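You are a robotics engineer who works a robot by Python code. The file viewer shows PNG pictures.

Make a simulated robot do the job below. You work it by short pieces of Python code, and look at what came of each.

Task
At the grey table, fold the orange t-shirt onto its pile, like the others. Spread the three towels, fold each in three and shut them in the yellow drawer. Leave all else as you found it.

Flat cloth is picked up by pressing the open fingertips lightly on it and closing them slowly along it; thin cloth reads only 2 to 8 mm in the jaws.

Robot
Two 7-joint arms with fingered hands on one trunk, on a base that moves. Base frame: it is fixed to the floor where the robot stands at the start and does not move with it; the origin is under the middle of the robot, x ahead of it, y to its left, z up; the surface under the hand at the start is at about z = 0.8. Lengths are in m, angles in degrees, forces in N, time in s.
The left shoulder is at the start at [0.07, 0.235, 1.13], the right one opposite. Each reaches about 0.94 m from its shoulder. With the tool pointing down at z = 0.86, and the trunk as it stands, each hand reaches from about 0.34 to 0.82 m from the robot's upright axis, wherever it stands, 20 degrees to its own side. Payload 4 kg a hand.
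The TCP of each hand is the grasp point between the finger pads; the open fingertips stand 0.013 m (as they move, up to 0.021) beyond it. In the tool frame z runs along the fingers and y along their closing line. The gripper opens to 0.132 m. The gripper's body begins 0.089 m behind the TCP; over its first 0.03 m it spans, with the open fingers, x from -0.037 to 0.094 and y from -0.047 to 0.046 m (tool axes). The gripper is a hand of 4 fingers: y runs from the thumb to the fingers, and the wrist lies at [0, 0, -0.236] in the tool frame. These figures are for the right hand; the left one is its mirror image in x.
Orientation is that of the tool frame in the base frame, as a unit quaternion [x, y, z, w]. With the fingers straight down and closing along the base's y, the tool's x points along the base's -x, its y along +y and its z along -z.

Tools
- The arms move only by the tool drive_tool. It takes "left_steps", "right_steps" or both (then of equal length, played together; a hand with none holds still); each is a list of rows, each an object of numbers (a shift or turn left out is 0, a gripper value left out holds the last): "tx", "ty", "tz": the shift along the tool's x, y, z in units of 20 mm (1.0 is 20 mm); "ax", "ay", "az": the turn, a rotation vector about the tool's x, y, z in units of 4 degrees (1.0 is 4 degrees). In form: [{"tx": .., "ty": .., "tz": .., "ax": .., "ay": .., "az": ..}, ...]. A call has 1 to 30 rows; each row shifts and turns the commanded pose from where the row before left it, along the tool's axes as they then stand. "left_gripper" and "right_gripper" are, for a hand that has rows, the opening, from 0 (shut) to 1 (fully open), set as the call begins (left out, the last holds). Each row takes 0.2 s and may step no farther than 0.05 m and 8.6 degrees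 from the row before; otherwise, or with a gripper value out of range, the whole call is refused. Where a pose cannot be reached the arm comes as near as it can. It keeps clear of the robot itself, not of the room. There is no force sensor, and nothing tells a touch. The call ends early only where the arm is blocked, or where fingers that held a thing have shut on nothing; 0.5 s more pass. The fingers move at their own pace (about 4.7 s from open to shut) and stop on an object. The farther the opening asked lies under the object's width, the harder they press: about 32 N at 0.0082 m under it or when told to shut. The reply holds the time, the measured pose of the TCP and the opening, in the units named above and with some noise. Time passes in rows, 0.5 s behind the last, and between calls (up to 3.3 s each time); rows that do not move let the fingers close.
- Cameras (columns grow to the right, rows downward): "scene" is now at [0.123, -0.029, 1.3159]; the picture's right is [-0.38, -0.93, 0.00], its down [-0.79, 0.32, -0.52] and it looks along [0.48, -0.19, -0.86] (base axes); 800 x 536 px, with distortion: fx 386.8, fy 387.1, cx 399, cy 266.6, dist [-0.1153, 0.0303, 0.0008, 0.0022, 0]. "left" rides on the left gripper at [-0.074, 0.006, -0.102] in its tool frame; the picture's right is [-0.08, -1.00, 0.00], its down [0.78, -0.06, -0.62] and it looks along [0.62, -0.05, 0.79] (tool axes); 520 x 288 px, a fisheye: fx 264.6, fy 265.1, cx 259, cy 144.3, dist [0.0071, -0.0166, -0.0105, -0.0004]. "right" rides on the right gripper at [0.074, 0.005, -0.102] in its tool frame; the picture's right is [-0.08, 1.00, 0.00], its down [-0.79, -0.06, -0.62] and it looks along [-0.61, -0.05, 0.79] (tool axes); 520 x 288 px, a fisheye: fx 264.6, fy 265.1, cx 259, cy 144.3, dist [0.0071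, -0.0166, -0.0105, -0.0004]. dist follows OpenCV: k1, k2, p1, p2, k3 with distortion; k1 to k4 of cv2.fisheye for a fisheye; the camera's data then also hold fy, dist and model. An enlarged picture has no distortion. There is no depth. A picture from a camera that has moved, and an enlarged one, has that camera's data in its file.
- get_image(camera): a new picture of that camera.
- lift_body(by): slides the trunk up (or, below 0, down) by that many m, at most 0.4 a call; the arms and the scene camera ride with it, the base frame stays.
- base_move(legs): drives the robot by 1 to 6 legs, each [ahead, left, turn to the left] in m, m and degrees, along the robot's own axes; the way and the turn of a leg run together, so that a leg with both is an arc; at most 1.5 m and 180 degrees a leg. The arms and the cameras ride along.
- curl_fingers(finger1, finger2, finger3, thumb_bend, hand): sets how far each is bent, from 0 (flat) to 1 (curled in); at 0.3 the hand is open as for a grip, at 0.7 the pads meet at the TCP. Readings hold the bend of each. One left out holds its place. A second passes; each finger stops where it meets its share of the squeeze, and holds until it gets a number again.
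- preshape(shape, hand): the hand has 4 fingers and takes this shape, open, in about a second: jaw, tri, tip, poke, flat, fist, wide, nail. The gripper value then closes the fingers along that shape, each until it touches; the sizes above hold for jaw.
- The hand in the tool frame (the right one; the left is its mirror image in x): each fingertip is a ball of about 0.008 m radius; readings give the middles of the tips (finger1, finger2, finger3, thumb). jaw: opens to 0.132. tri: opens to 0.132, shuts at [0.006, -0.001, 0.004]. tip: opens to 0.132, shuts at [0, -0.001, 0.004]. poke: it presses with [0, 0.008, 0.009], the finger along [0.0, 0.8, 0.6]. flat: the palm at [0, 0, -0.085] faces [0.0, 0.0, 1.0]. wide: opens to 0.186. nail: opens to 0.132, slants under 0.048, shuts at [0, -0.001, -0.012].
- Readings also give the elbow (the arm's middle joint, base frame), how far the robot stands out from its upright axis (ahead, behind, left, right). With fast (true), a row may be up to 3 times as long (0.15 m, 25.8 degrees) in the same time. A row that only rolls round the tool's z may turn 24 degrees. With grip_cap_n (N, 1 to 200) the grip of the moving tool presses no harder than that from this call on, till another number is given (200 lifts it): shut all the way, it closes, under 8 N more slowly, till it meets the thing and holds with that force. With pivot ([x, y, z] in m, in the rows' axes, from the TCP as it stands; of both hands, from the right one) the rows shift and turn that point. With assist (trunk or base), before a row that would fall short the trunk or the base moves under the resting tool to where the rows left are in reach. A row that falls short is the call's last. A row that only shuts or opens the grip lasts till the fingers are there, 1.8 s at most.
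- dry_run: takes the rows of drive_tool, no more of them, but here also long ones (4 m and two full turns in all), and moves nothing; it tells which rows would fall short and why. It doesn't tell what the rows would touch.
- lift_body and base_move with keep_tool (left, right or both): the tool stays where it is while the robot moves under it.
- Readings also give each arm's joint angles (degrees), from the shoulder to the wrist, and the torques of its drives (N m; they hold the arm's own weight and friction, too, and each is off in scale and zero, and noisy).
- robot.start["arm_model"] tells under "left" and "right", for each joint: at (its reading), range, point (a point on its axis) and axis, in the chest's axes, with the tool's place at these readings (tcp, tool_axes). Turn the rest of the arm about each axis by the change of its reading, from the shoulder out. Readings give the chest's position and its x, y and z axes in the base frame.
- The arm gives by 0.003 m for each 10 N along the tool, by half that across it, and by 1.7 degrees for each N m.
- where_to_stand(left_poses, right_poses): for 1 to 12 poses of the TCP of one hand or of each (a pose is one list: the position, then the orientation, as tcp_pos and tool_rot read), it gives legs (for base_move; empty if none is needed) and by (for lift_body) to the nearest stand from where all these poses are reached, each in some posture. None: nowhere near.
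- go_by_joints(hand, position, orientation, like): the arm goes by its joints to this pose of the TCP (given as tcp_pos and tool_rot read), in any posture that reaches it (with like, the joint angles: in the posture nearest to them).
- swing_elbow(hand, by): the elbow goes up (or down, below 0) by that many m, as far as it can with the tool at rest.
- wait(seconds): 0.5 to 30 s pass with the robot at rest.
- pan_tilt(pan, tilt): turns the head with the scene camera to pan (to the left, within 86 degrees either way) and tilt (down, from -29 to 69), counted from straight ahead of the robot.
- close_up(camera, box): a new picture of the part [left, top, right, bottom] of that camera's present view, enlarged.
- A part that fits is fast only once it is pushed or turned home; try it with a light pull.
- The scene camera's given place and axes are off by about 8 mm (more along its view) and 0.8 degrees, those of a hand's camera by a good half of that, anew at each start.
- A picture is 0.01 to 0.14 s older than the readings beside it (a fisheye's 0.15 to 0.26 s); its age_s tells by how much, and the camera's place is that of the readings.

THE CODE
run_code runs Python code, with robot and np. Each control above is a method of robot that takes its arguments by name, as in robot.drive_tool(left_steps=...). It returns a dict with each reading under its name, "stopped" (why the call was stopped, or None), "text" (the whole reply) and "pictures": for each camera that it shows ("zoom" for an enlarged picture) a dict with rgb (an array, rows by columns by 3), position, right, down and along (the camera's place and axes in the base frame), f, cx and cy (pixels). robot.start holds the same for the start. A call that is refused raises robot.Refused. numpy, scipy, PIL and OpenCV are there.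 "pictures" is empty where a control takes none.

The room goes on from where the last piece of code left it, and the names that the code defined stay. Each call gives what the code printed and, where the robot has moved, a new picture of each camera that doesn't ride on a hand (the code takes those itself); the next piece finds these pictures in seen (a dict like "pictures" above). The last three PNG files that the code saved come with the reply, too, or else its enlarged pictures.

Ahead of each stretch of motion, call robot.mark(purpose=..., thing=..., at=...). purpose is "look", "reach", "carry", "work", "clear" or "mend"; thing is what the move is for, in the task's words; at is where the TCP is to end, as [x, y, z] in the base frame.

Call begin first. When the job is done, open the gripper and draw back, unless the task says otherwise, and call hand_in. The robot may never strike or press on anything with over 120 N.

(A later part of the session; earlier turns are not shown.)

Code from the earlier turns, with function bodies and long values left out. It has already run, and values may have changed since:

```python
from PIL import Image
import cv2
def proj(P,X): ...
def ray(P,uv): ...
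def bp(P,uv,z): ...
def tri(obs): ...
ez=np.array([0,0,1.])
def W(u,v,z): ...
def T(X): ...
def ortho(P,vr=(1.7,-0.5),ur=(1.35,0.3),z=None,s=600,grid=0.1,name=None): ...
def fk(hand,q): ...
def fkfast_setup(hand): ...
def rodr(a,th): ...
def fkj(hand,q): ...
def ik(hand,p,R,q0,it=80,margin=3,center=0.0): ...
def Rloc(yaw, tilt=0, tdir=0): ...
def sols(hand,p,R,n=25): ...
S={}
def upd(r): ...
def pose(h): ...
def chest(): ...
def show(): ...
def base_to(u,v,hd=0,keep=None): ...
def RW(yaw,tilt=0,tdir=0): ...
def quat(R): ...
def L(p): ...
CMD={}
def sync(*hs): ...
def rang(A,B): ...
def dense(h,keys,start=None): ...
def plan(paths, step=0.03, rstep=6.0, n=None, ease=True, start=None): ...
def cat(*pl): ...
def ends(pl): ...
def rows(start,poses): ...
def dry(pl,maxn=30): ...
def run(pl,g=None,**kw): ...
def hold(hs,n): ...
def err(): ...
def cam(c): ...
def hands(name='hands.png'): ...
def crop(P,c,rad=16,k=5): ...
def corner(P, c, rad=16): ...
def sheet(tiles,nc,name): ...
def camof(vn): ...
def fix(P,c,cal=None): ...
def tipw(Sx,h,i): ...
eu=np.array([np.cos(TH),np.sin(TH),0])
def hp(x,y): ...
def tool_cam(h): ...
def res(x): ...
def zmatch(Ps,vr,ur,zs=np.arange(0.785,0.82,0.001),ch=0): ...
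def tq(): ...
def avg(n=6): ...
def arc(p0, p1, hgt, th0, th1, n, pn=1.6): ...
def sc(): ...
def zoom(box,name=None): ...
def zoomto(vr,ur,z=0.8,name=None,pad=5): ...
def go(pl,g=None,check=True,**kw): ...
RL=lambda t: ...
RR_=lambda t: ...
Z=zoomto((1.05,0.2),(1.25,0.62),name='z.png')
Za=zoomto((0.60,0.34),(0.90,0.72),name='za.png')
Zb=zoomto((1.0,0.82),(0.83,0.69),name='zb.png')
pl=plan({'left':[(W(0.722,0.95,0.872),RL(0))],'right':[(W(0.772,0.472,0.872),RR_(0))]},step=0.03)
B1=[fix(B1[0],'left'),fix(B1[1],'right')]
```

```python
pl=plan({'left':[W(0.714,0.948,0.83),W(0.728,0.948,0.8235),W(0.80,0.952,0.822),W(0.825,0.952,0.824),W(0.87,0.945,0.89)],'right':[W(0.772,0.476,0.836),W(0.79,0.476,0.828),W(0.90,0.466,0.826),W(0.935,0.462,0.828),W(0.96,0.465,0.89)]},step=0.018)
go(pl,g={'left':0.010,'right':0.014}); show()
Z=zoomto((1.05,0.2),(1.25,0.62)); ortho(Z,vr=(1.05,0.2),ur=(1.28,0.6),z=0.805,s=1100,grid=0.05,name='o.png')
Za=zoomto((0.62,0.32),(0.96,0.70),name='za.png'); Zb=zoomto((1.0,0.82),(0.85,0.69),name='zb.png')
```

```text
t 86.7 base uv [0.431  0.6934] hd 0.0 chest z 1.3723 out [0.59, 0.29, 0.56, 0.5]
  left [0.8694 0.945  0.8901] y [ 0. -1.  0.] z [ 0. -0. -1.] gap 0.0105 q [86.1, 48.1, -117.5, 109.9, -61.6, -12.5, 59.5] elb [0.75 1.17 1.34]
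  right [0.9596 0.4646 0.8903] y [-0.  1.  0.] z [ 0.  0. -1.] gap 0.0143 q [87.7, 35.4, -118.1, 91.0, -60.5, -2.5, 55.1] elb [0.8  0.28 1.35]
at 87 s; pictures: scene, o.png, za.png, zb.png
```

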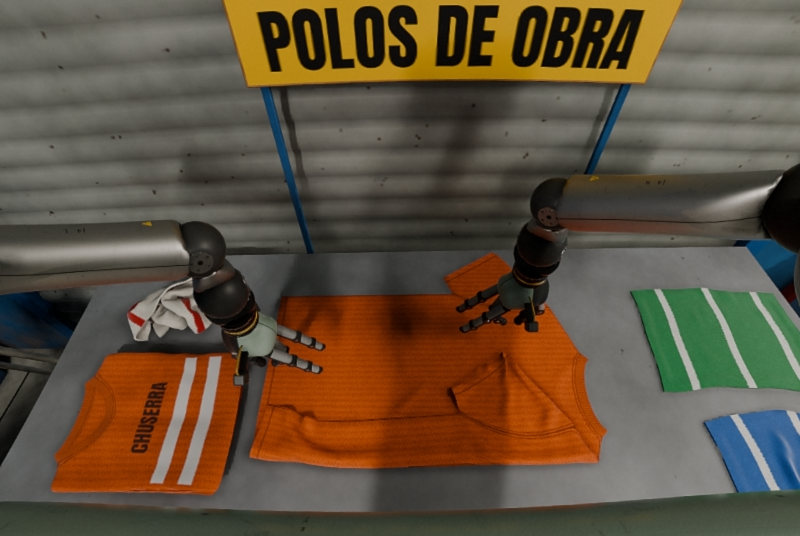

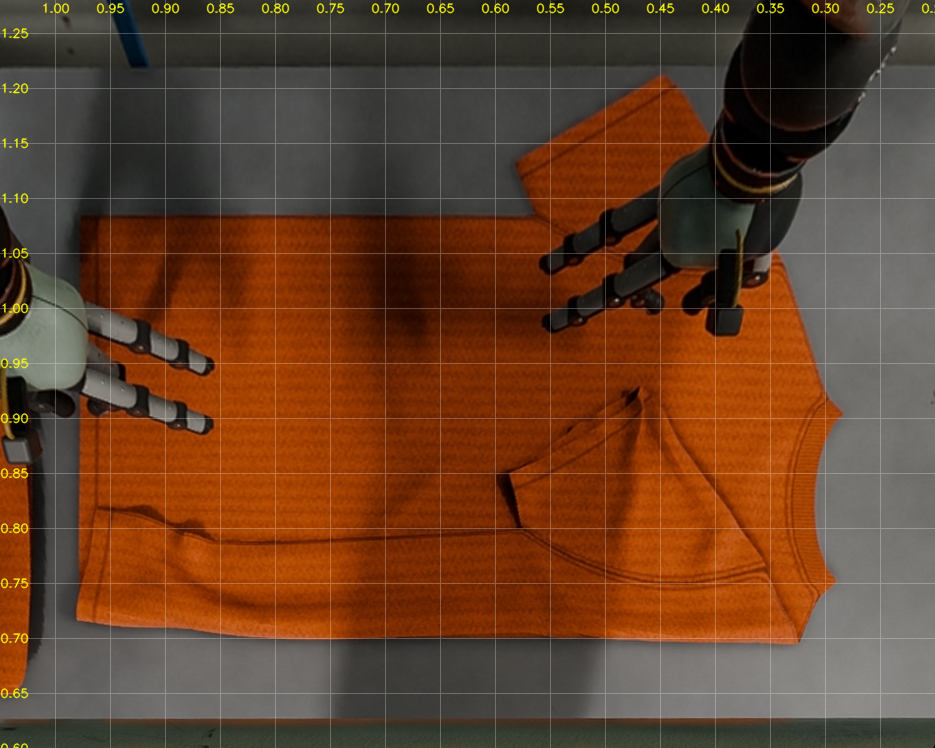

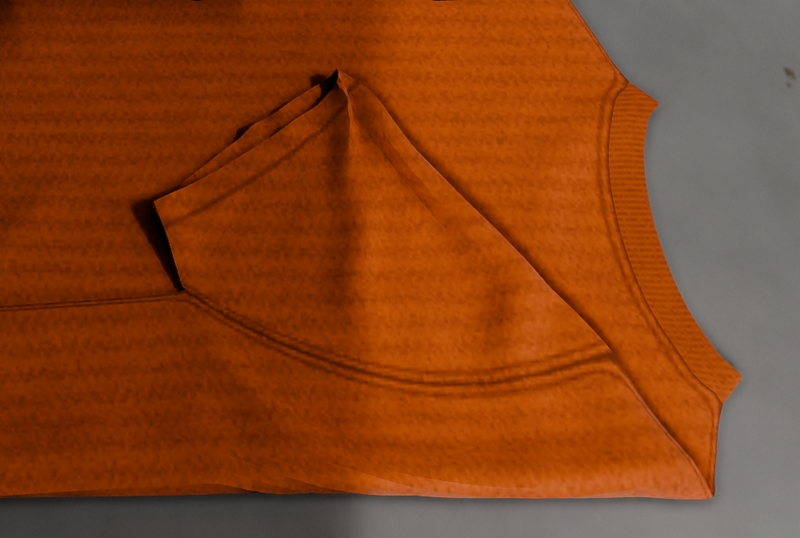

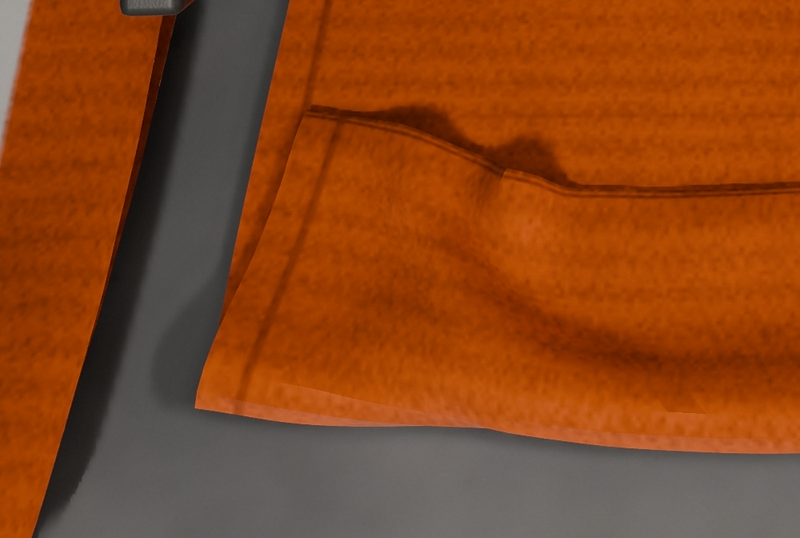

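```python
F=sc(); d=ray(F,[[450,84]])[0]; o=F['position']; print('sign bottom z',(o+d*(1.225-o@eu)/(d@eu))[2])
robot.mark(purpose="reach", thing="orange t-shirt, far sleeve and hem corner", at=L(W(1.171,0.467,0.815)))
upd(robot.lift_body(by=-0.10,keep_tool='both')); sync()
pl=plan({'left':[(W(1.02,0.936,0.875),RL(0)),(W(1.068,0.934,0.835),RL(0))],'right':[(W(1.12,0.466,0.88),RR_(6)),(W(1.171,0.467,0.838),RR_(7))]},step=0.025)
go(pl,g={'left':0.045,'right':0.045}); show(); err(); tq()
A=hands('h1.png')
def tipsover(h,P,z=0.802):
    Q=fix(P,h); im=cv2.resize(P['rgb'],(1040,576),interpolation=cv2.INTER_CUBIC)
    p,R=pose(h)
    for k in range(4):
        t=p+R@np.array(S[h+'_fingertips'][k])
        if t[2]>p[2]+0.008: continue
        c=proj(Q,np.r_[t[:2],z])*2+0.5; cv2.circle(im,(int(c[0]),int(c[1])),6,(0,255,255),2)
    return im
def overlay(z=0.802,name='h1.png'):
    a=cam('left'); b=cam('right'); Image.fromarray(np.vstack([tipsover('left',a,z),tipsover('right',b,z)])).save(name); return fix(a,'left'),fix(b,'right')
A=overlay()
```

```text
sign bottom z 1.2513312680162243
t 91.6 base uv [0.431  0.6934] hd 0.0 chest z 1.2725 out [0.78, 0.29, 0.44, 0.32]
  left [1.0684 0.9334 0.8348] y [ 0. -1. -0.] z [ 0.  0. -1.] gap 0.0453 q [89.6, 25.7, -115.8, 64.3, -66.0, 10.3, 41.1] elb [0.83 1.05 1.26]
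  right [1.1737 0.4684 0.8376] y [-0.  1. -0.] z [ 0.12 -0.   -0.99] gap 0.045 q [84.8, 4.5, -128.2, 24.8, -58.9, 27.9, 32.3] elb [0.84 0.45 1.22]
  err left [ 0.4 -0.6 -0.2] 0.2 gap 0.0453 tips [[-0.0234, 0.1015, -0.0107], [0.0007, 0.0305, 0.0051], [0.0229, 0.1032, -0.0117], [0.0001, -0.0321, 0.0027]]
  err right [ 2.7  1.4 -0.4] 0.3 gap 0.045 tips [[0.0229, 0.1001, -0.0104], [0.0001, 0.0306, 0.0048], [-0.0233, 0.1014, -0.0126], [0.0003, -0.0324, 0.0038]]
  tq [32.92, -0.02, 7.58, -2.28, 0.36, 0.31, -0.02] [25.58, -0.75, 1.62, -5.36, 0.54, 0.04, 0.19]
at 92 s; pictures: scene, h1.png
```

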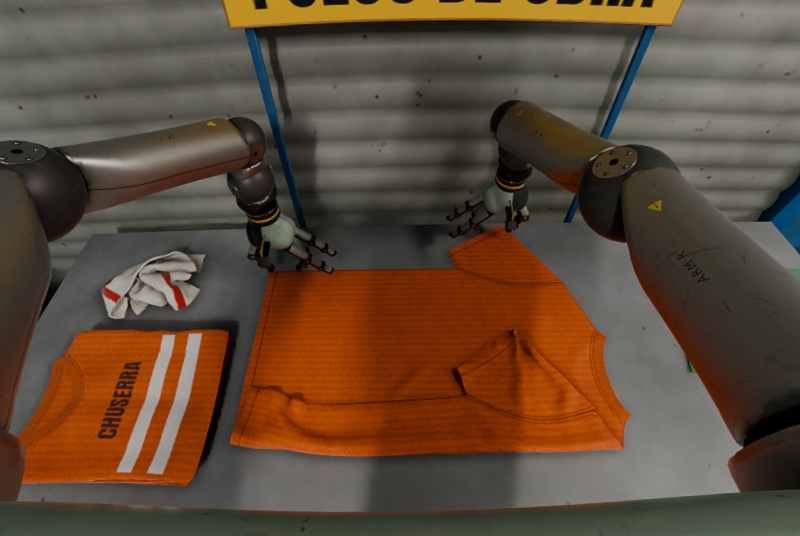

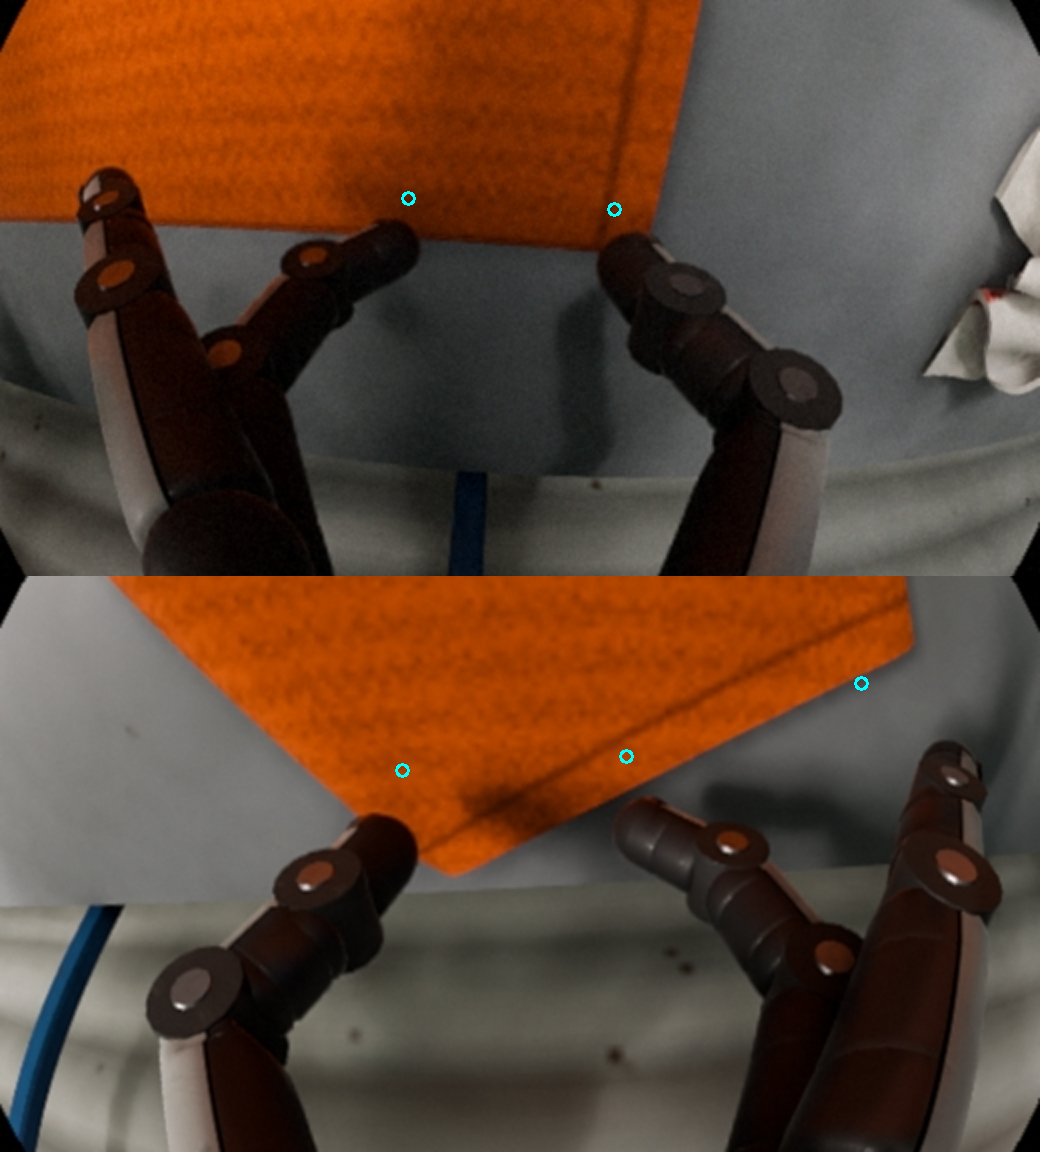

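```python
def touch(tg,want=0.002,maxit=4,step=0.008):
    # tg {hand: table coords}; go there, then lower each hand till it gives by about 'want'
    go(plan({h:[W(*p)] for h,p in tg.items()},step=step,ease=False),check=False)
    for it in range(maxit):
        d={h:pose(h)[0][2]-CMD[h][0][2] for h in tg}; print('  give',{h:(round(x*1000,1),round(pose(h)[0][2],4)) for h,x in d.items()})
        low={h:[CMD[h][0]-ez*(0.003 if x<0.0008 else want-x+0.0005)] for h,x in d.items() if x<want-0.0006}
        if not low: break
        go(plan(low,n=1),check=False)
def pinch(shift,gap0=0.045,**kw):
    n=int(np.ceil(gap0/0.028/0.2))
    pl=plan({h:[CMD[h][0]+W(*s)] for h,s in shift.items()},n=n,ease=False); pl=cat(pl,{h:[v[-1]]*2 for h,v in pl.items()})
    return go(pl,g={h:0 for h in shift},check=False,**kw)
sync()
touch({'left':(1.068,0.935,0.811),'right':(1.172,0.464,0.814)}); tq()
robot.mark(purpose="work", thing="orange t-shirt, pinch the far side", at=L(W(1.172,0.476,0.815)))
pinch({'left':(0,-0.014,0.0005),'right':(0,0.010,0.0005)}); err()
A=hands('h1.png')
```

```text
give {'left': (np.float64(1.4), np.float64(0.8124)), 'right': (np.float64(2.1), np.float64(0.8161))}
  give {'left': (np.float64(2.7), np.float64(0.8126)), 'right': (np.float64(2.5), np.float64(0.8165))}
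  tq [28.6, 0.6, 5.53, -2.09, 0.47, 0.09, -0.11] [21.88, -0.79, -0.15, -5.47, 0.19, -0.11, 0.15]
  err left [-0.  -0.6  2.4] 0.1 gap 0.0 tips [[-0.0224, 0.0919, -0.003], [-0.0007, 0.0077, 0.0054], [0.0235, 0.0951, -0.0059], [0.0, -0.0115, 0.0023]]
  err right [ 0.5 -0.9  2.4] 0.2 gap 0.0 tips [[0.0231, 0.0959, -0.0072], [0.0004, 0.0101, 0.0061], [-0.0234, 0.0987, -0.0093], [0.0001, -0.0069, 0.0039]]
at 96 s; pictures: scene, h1.png
```

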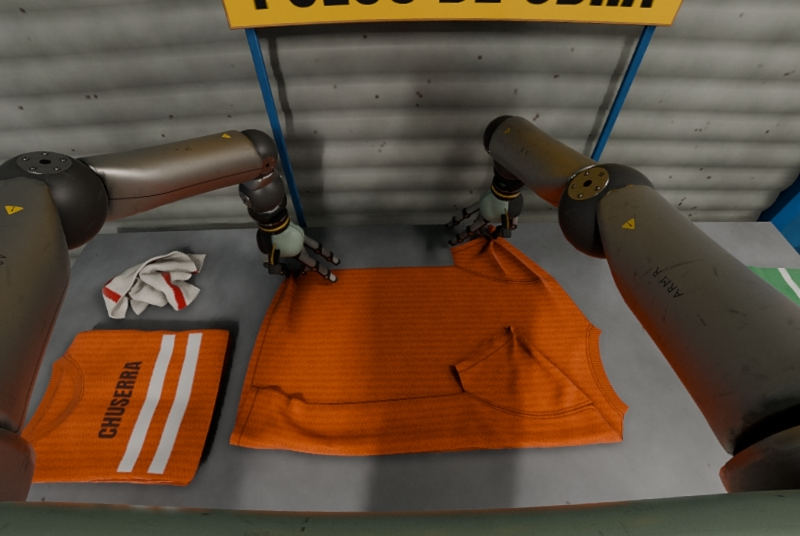

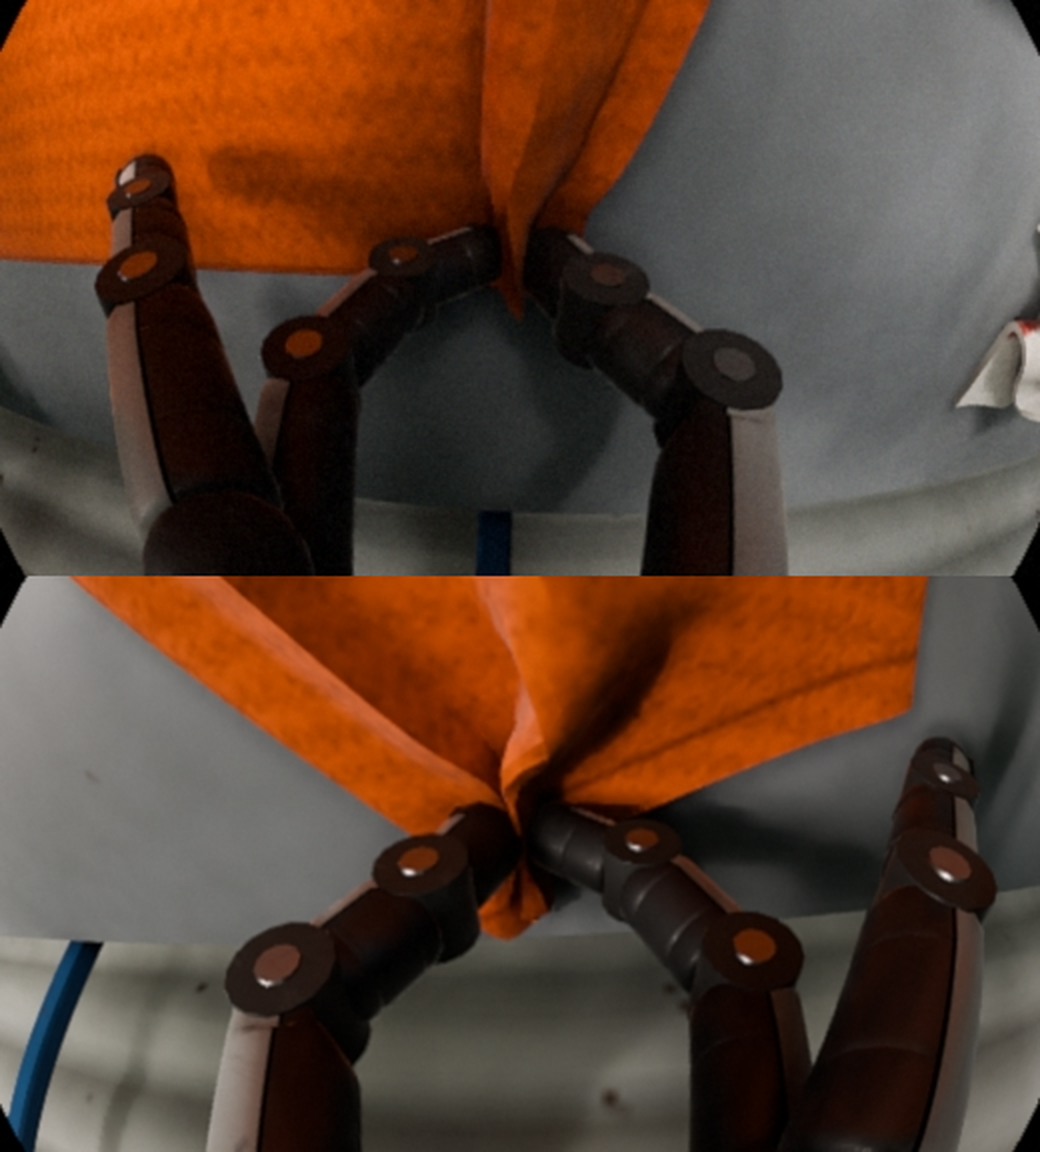

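```python
robot.mark(purpose="work", thing="orange t-shirt, fold the far side in", at=L(W(0.81,0.472,0.842)))
pl=plan({'left':[(W(1.062,0.921,0.826),RL(2)),(W(1.035,0.922,0.843),RL(8)),(W(0.985,0.924,0.848),RL(16)),(W(0.955,0.926,0.844),RL(24)),(W(0.932,0.928,0.835),RL(28))],
         'right':[(W(1.16,0.474,0.843),RR_(8)),(W(1.09,0.474,0.905),RR_(12)),(W(0.975,0.474,0.93),RR_(16)),(W(0.895,0.473,0.895),RR_(22)),(W(0.835,0.472,0.85),RR_(24))]},step=0.025)
go(pl); show()
A=hands('h1.png')
Z=zoomto((1.05,0.2),(1.15,0.65),name='z.png'); ortho(Z,vr=(1.05,0.2),ur=(1.15,0.6),z=0.805,s=1100,grid=0.05,name='o.png');
```

```text
t 100.5 base uv [0.431  0.6934] hd 0.0 chest z 1.2715 out [0.54, 0.29, 0.58, 0.57]
  left [0.9314 0.928  0.8352] y [-0.01 -1.   -0.  ] z [ 0.47 -0.   -0.88] gap 0.0 q [87.1, 53.5, -118.6, 121.9, -48.1, -41.8, 56.4] elb [0.73 1.19 1.25]
  right [0.8322 0.4711 0.8519] y [0. 1. 0.] z [ 0.41  0.   -0.91] gap 0.0 q [84.1, 52.9, -115.0, 137.2, -66.0, -47.5, 78.1] elb [0.73 0.2  1.23]
at 101 s; pictures: scene, h1.png, z.png, o.png
```

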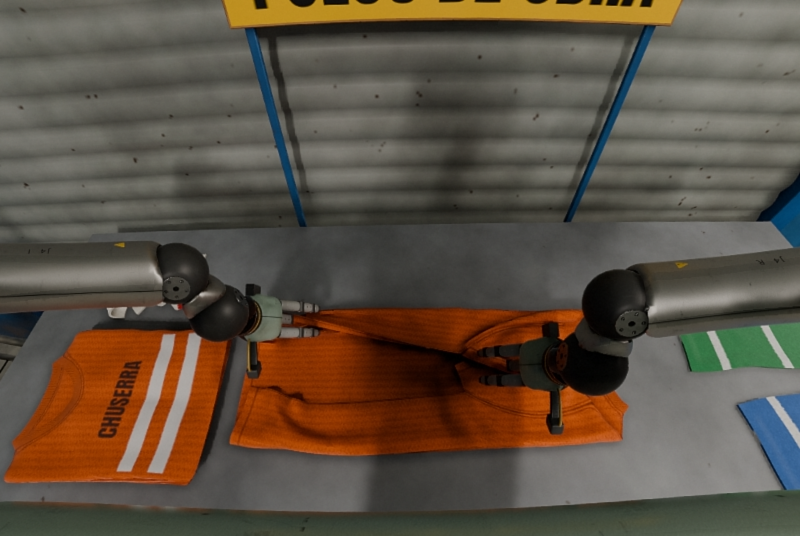

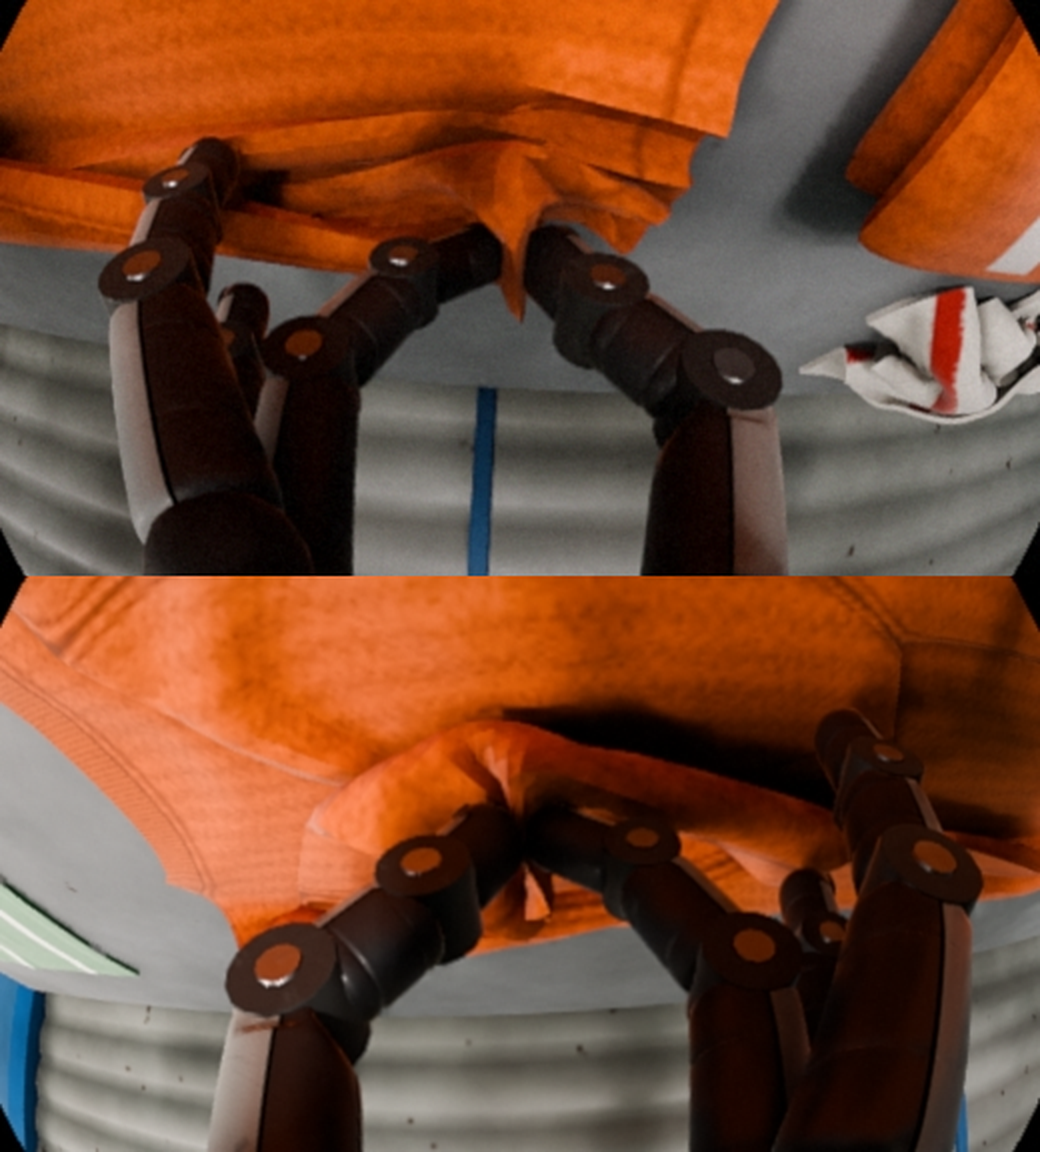

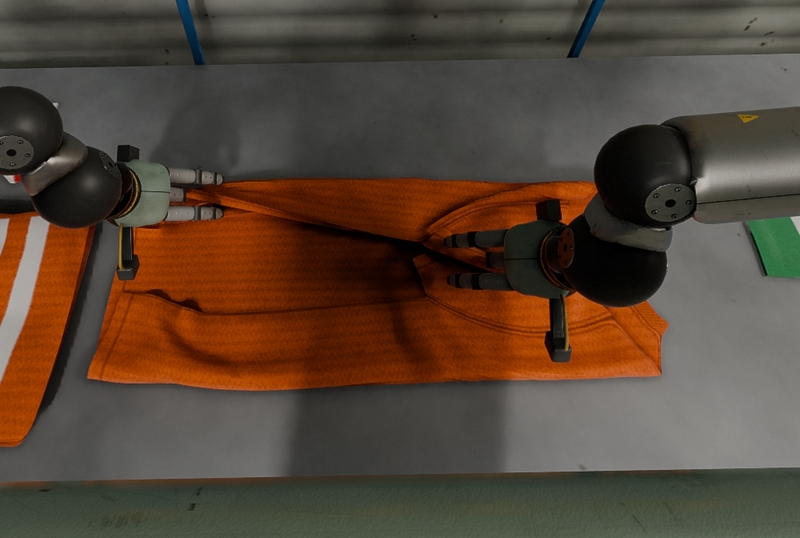

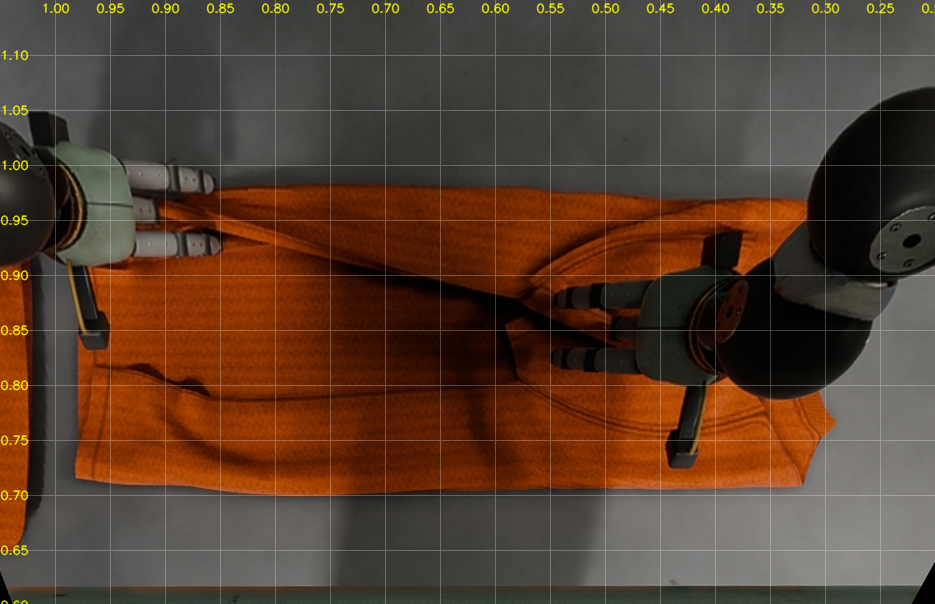

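```python
Q=fix(A[0],'left')
print(T(bp(Q,[hp(727,138),hp(560,95),hp(695,148),hp(775,2),hp(500,108),hp(300,125),hp(100,160),hp(690,188),hp(630,250),hp(340,270),hp(10,243)],0.803)))
r=robot.close_up(camera='left',box=[180,20,400,150])
ortho(Q,vr=(1.05,0.75),ur=(1.05,0.85),z=0.803,s=3000,grid=0.05,name='o.png');
Image.fromarray(r['pictures']['zoom']['rgb'][::-1,::-1]).resize((1040,614)).save('z.png')
```

```text
[[0.9118 0.9838 0.803 ]
 [0.9038 0.9375 0.803 ]
 [0.9177 0.9765 0.803 ]
 [0.8668 0.9778 0.803 ]
 [0.9099 0.9234 0.803 ]
 [0.9183 0.8694 0.803 ]
 [0.9302 0.7852 0.803 ]
 [0.9362 0.9816 0.803 ]
 [0.9773 0.9733 0.803 ]
 [1.0088 0.8603 0.803 ]
 [0.9954 0.6501 0.803 ]]
at 101 s; pictures: o.png, z.png
```

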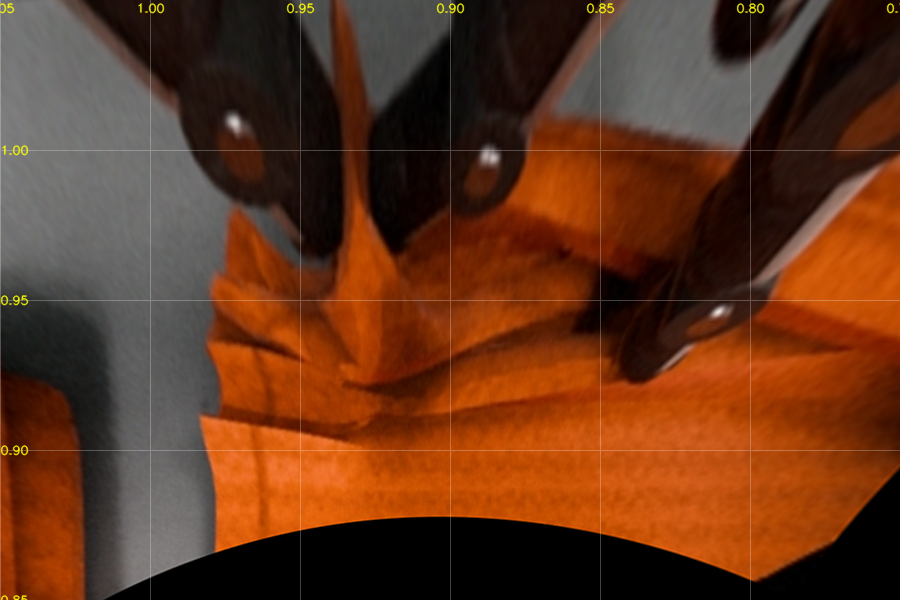

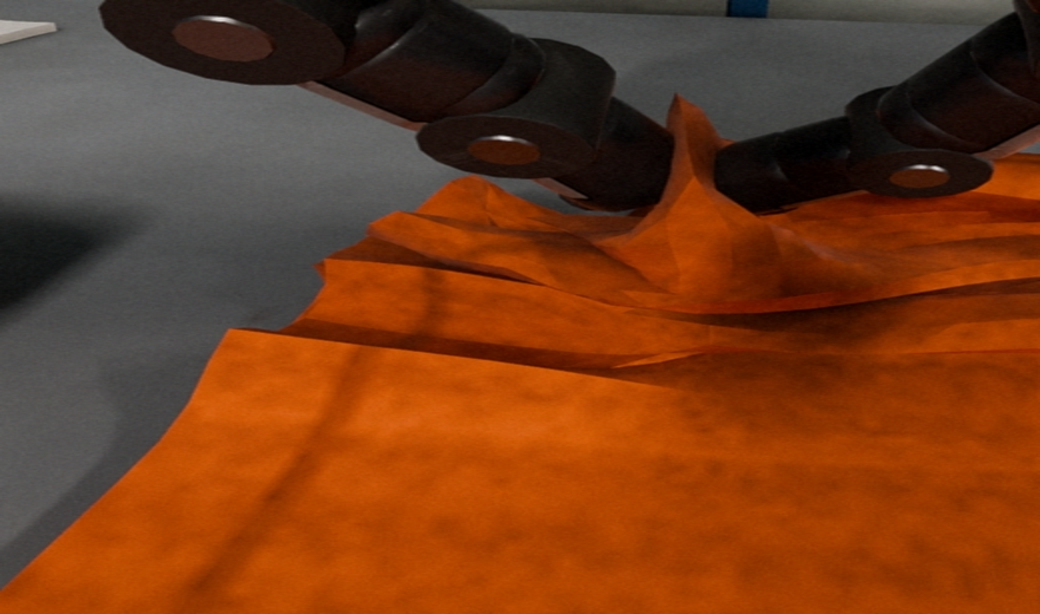

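```python
robot.mark(purpose="mend", thing="orange t-shirt, far hem corner", at=L(W(0.925,0.927,0.837)))
pl=plan({'left':[(W(0.99,0.924,0.845),RL(18)),(W(1.055,0.921,0.85),RL(10)),(W(1.04,0.921,0.868),RL(16)),(W(1.0,0.922,0.872),RL(24))],
         'right':[(W(0.885,0.473,0.895),RR_(20)),(W(0.95,0.476,0.925),RR_(18)),(W(0.935,0.476,0.92),RR_(18)),(W(0.905,0.475,0.905),RR_(20))]},step=0.022)
go(pl); show()
A=hands('h1.png')
Z=zoomto((1.05,0.2),(1.15,0.65),name='z.png')
```

```text
t 103.6 base uv [0.431  0.6934] hd 0.0 chest z 1.2707 out [0.61, 0.29, 0.55, 0.56]
  left [0.9989 0.9222 0.8723] y [-0. -1. -0.] z [ 0.41 -0.   -0.91] gap 0.0 q [93.2, 47.2, -114.6, 110.9, -55.9, -26.8, 58.3] elb [0.76 1.16 1.27]
  right [0.9021 0.4741 0.9066] y [0.01 1.   0.01] z [ 0.34  0.   -0.94] gap 0.0 q [94.3, 50.8, -109.0, 128.9, -70.6, -27.1, 75.3] elb [0.74 0.2  1.28]
at 105 s; pictures: scene, h1.png, z.png
```

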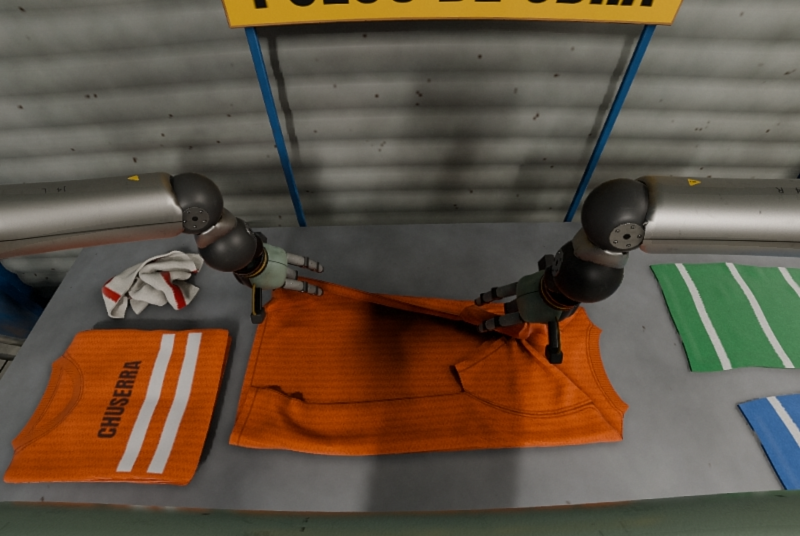

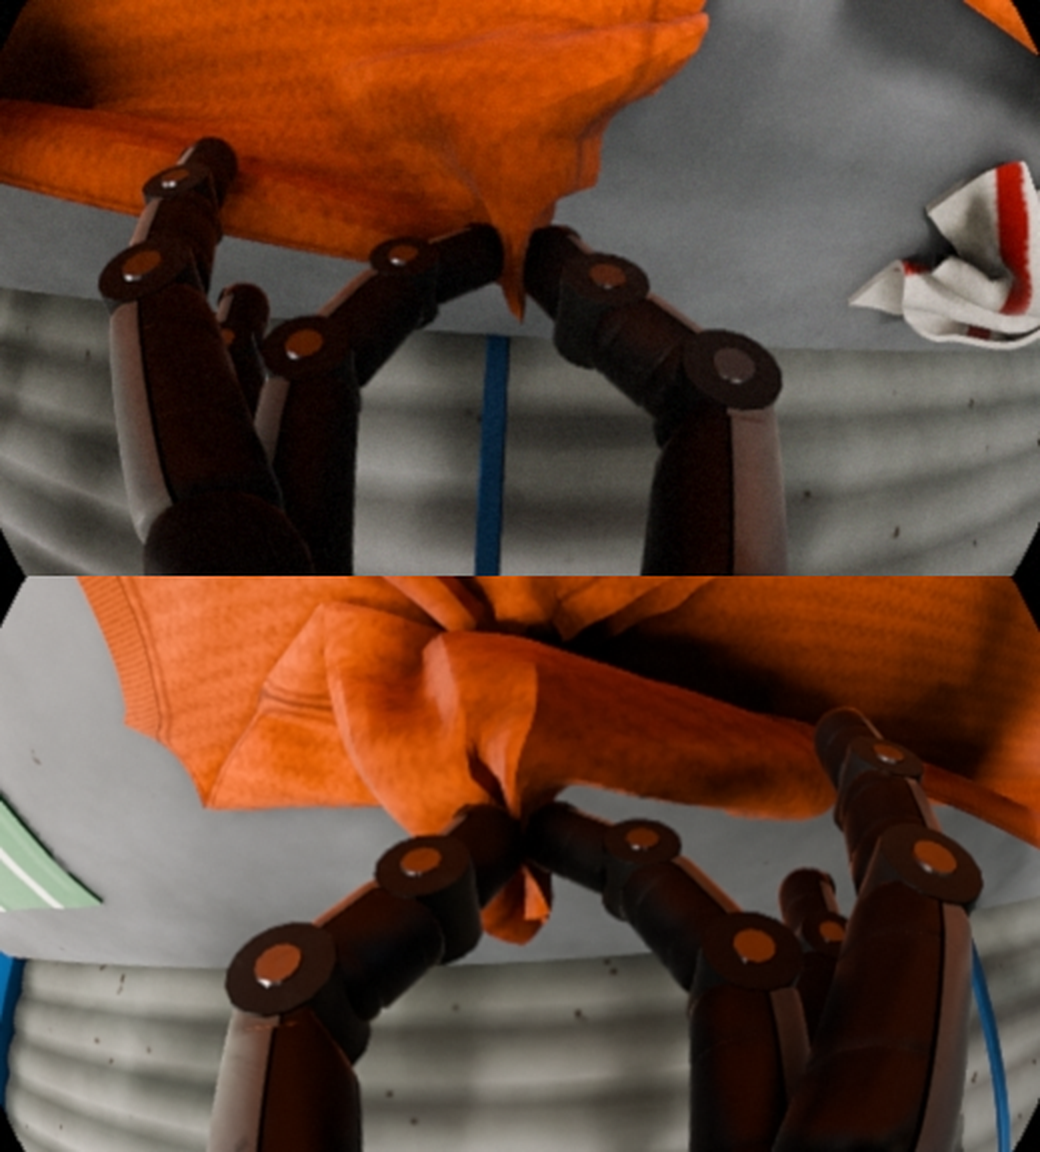

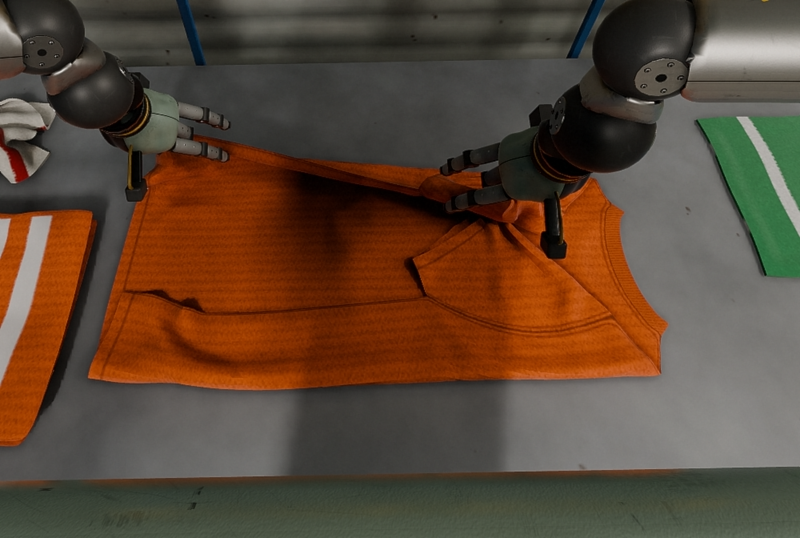

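```python
robot.mark(purpose="work", thing="orange t-shirt, fold the far side in", at=L(W(0.832,0.472,0.845)))
pl=plan({'left':[(W(0.97,0.924,0.872),RL(28)),(W(0.94,0.926,0.861),RL(30)),(W(0.918,0.927,0.842),RL(30))],
         'right':[(W(0.88,0.474,0.892),RR_(22)),(W(0.853,0.473,0.87),RR_(24)),(W(0.832,0.472,0.846),RR_(24))]},step=0.018)
go(pl); show()
A=hands('h1.png')
Z=zoomto((1.05,0.2),(1.15,0.65)); ortho(Z,vr=(1.05,0.2),ur=(1.15,0.6),z=0.805,s=1100,grid=0.05,name='o.png');
r=robot.close_up(camera='left',box=[180,20,400,150]); Image.fromarray(r['pictures']['zoom']['rgb'][::-1,::-1]).resize((1040,614)).save('z.png')
```

```text
t 107.3 base uv [0.431  0.6934] hd 0.0 chest z 1.2708 out [0.52, 0.29, 0.58, 0.57]
  left [0.9173 0.9271 0.8419] y [-0.01 -1.    0.  ] z [ 0.5  -0.01 -0.87] gap 0.0 q [87.6, 54.9, -120.2, 125.9, -47.0, -46.0, 57.1] elb [0.72 1.19 1.25]
  right [0.8291 0.4715 0.847 ] y [0.01 1.   0.01] z [ 0.41  0.   -0.91] gap 0.0 q [84.0, 52.8, -116.2, 137.2, -64.6, -48.4, 77.6] elb [0.73 0.2  1.23]
at 107 s; pictures: scene, h1.png, o.png, z.png
```

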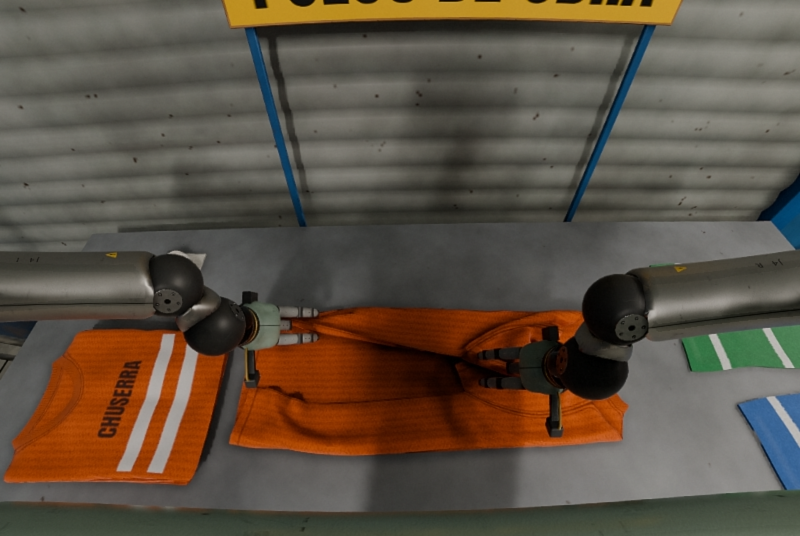

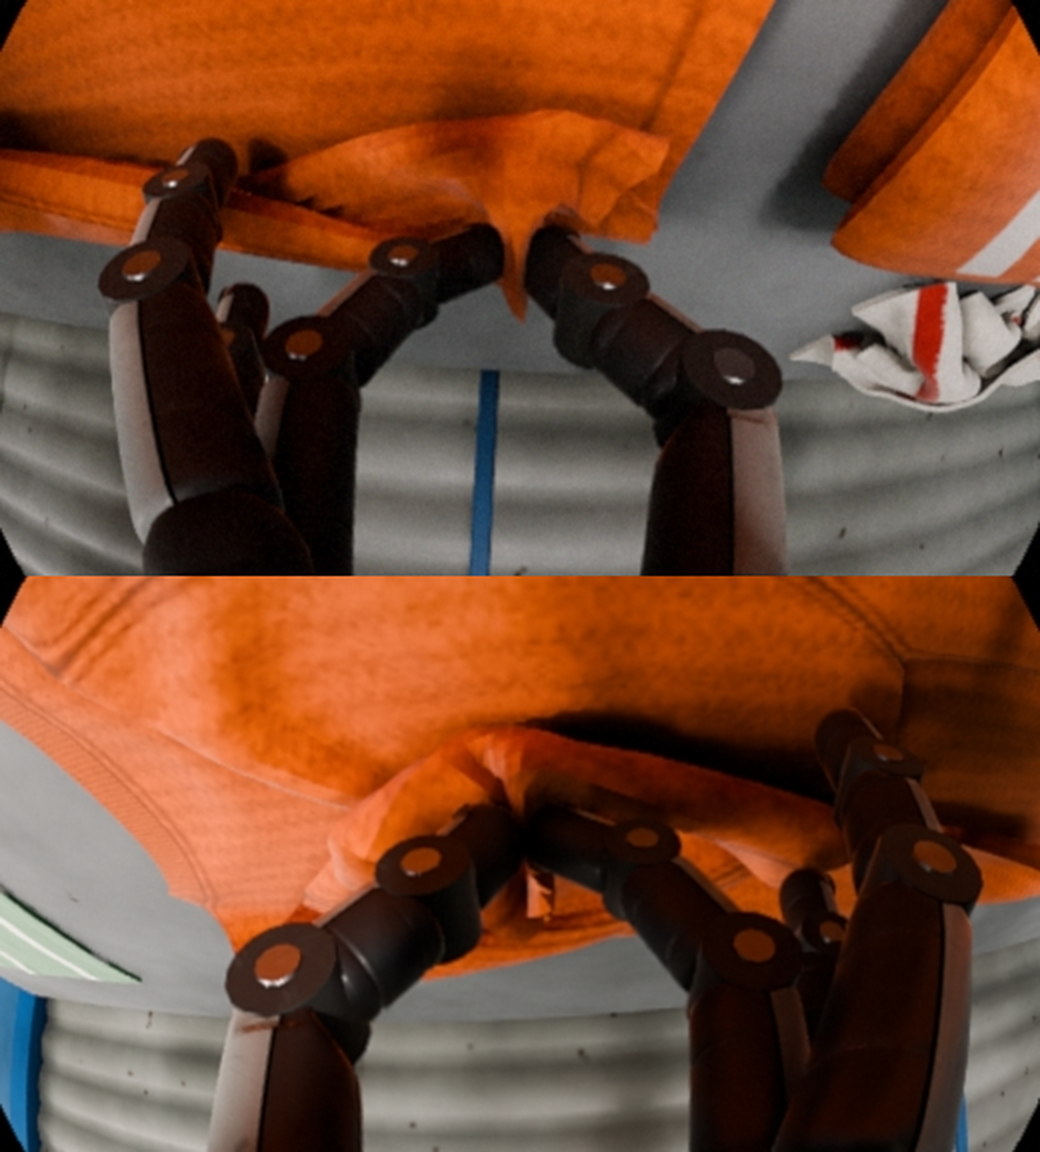

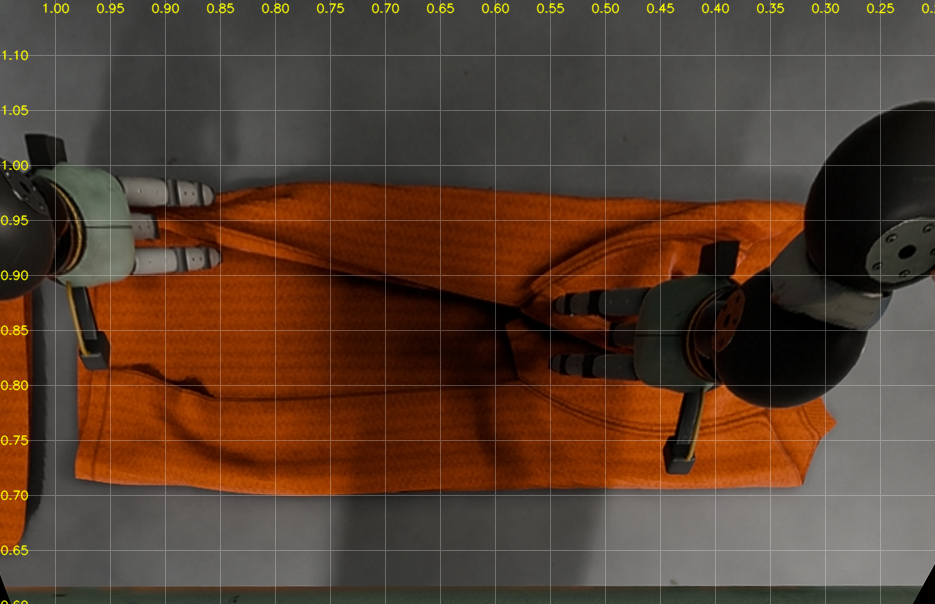

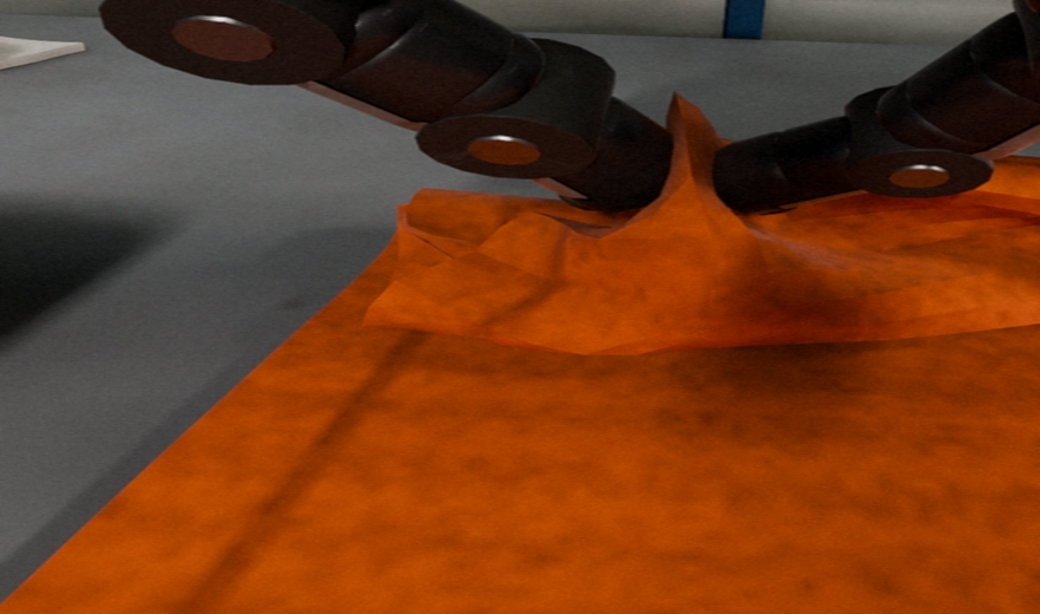

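```python
robot.mark(purpose="clear", thing="orange t-shirt, far side", at=L(W(0.93,0.47,0.89)))
pl=plan({'left':[W(0.914,0.930,0.840)],'right':[W(0.83,0.47,0.844)]},n=5,ease=False)
pl=cat(pl,plan({'left':[(W(0.91,0.934,0.865),RL(26)),(W(0.94,0.94,0.895),RL(10)),(W(1.0,0.945,0.89),RL(0))],'right':[(W(0.83,0.47,0.87),RR_(20)),(W(0.87,0.47,0.905),RR_(8)),(W(0.94,0.47,0.895),RR_(0))]},start=ends(pl),step=0.025))
go(pl,g={'left':0.04,'right':0.04}); show()
B1=hands('h1.png'); B1=[fix(B1[0],'left'),fix(B1[1],'right')]
Z=zoomto((1.05,0.2),(1.15,0.65),name='z.png'); ortho(Z,vr=(1.05,0.2),ur=(1.15,0.6),z=0.808,s=1100,grid=0.05,name='o.png');
```

```text
t 110.6 base uv [0.431  0.6934] hd 0.0 chest z 1.2696 out [0.63, 0.29, 0.51, 0.52]
  left [0.9994 0.9437 0.8906] y [-0.01 -1.    0.  ] z [ 0.  0. -1.] gap 0.0406 q [97.4, 38.5, -113.5, 89.6, -70.9, 5.8, 50.7] elb [0.79 1.12 1.3 ]
  right [0.9373 0.4685 0.8961] y [-0.  1.  0.] z [-0.  0. -1.] gap 0.0412 q [97.7, 41.5, -111.6, 105.0, -72.4, 1.4, 62.5] elb [0.78 0.25 1.3 ]
at 111 s; pictures: scene, h1.png, z.png, o.png
```

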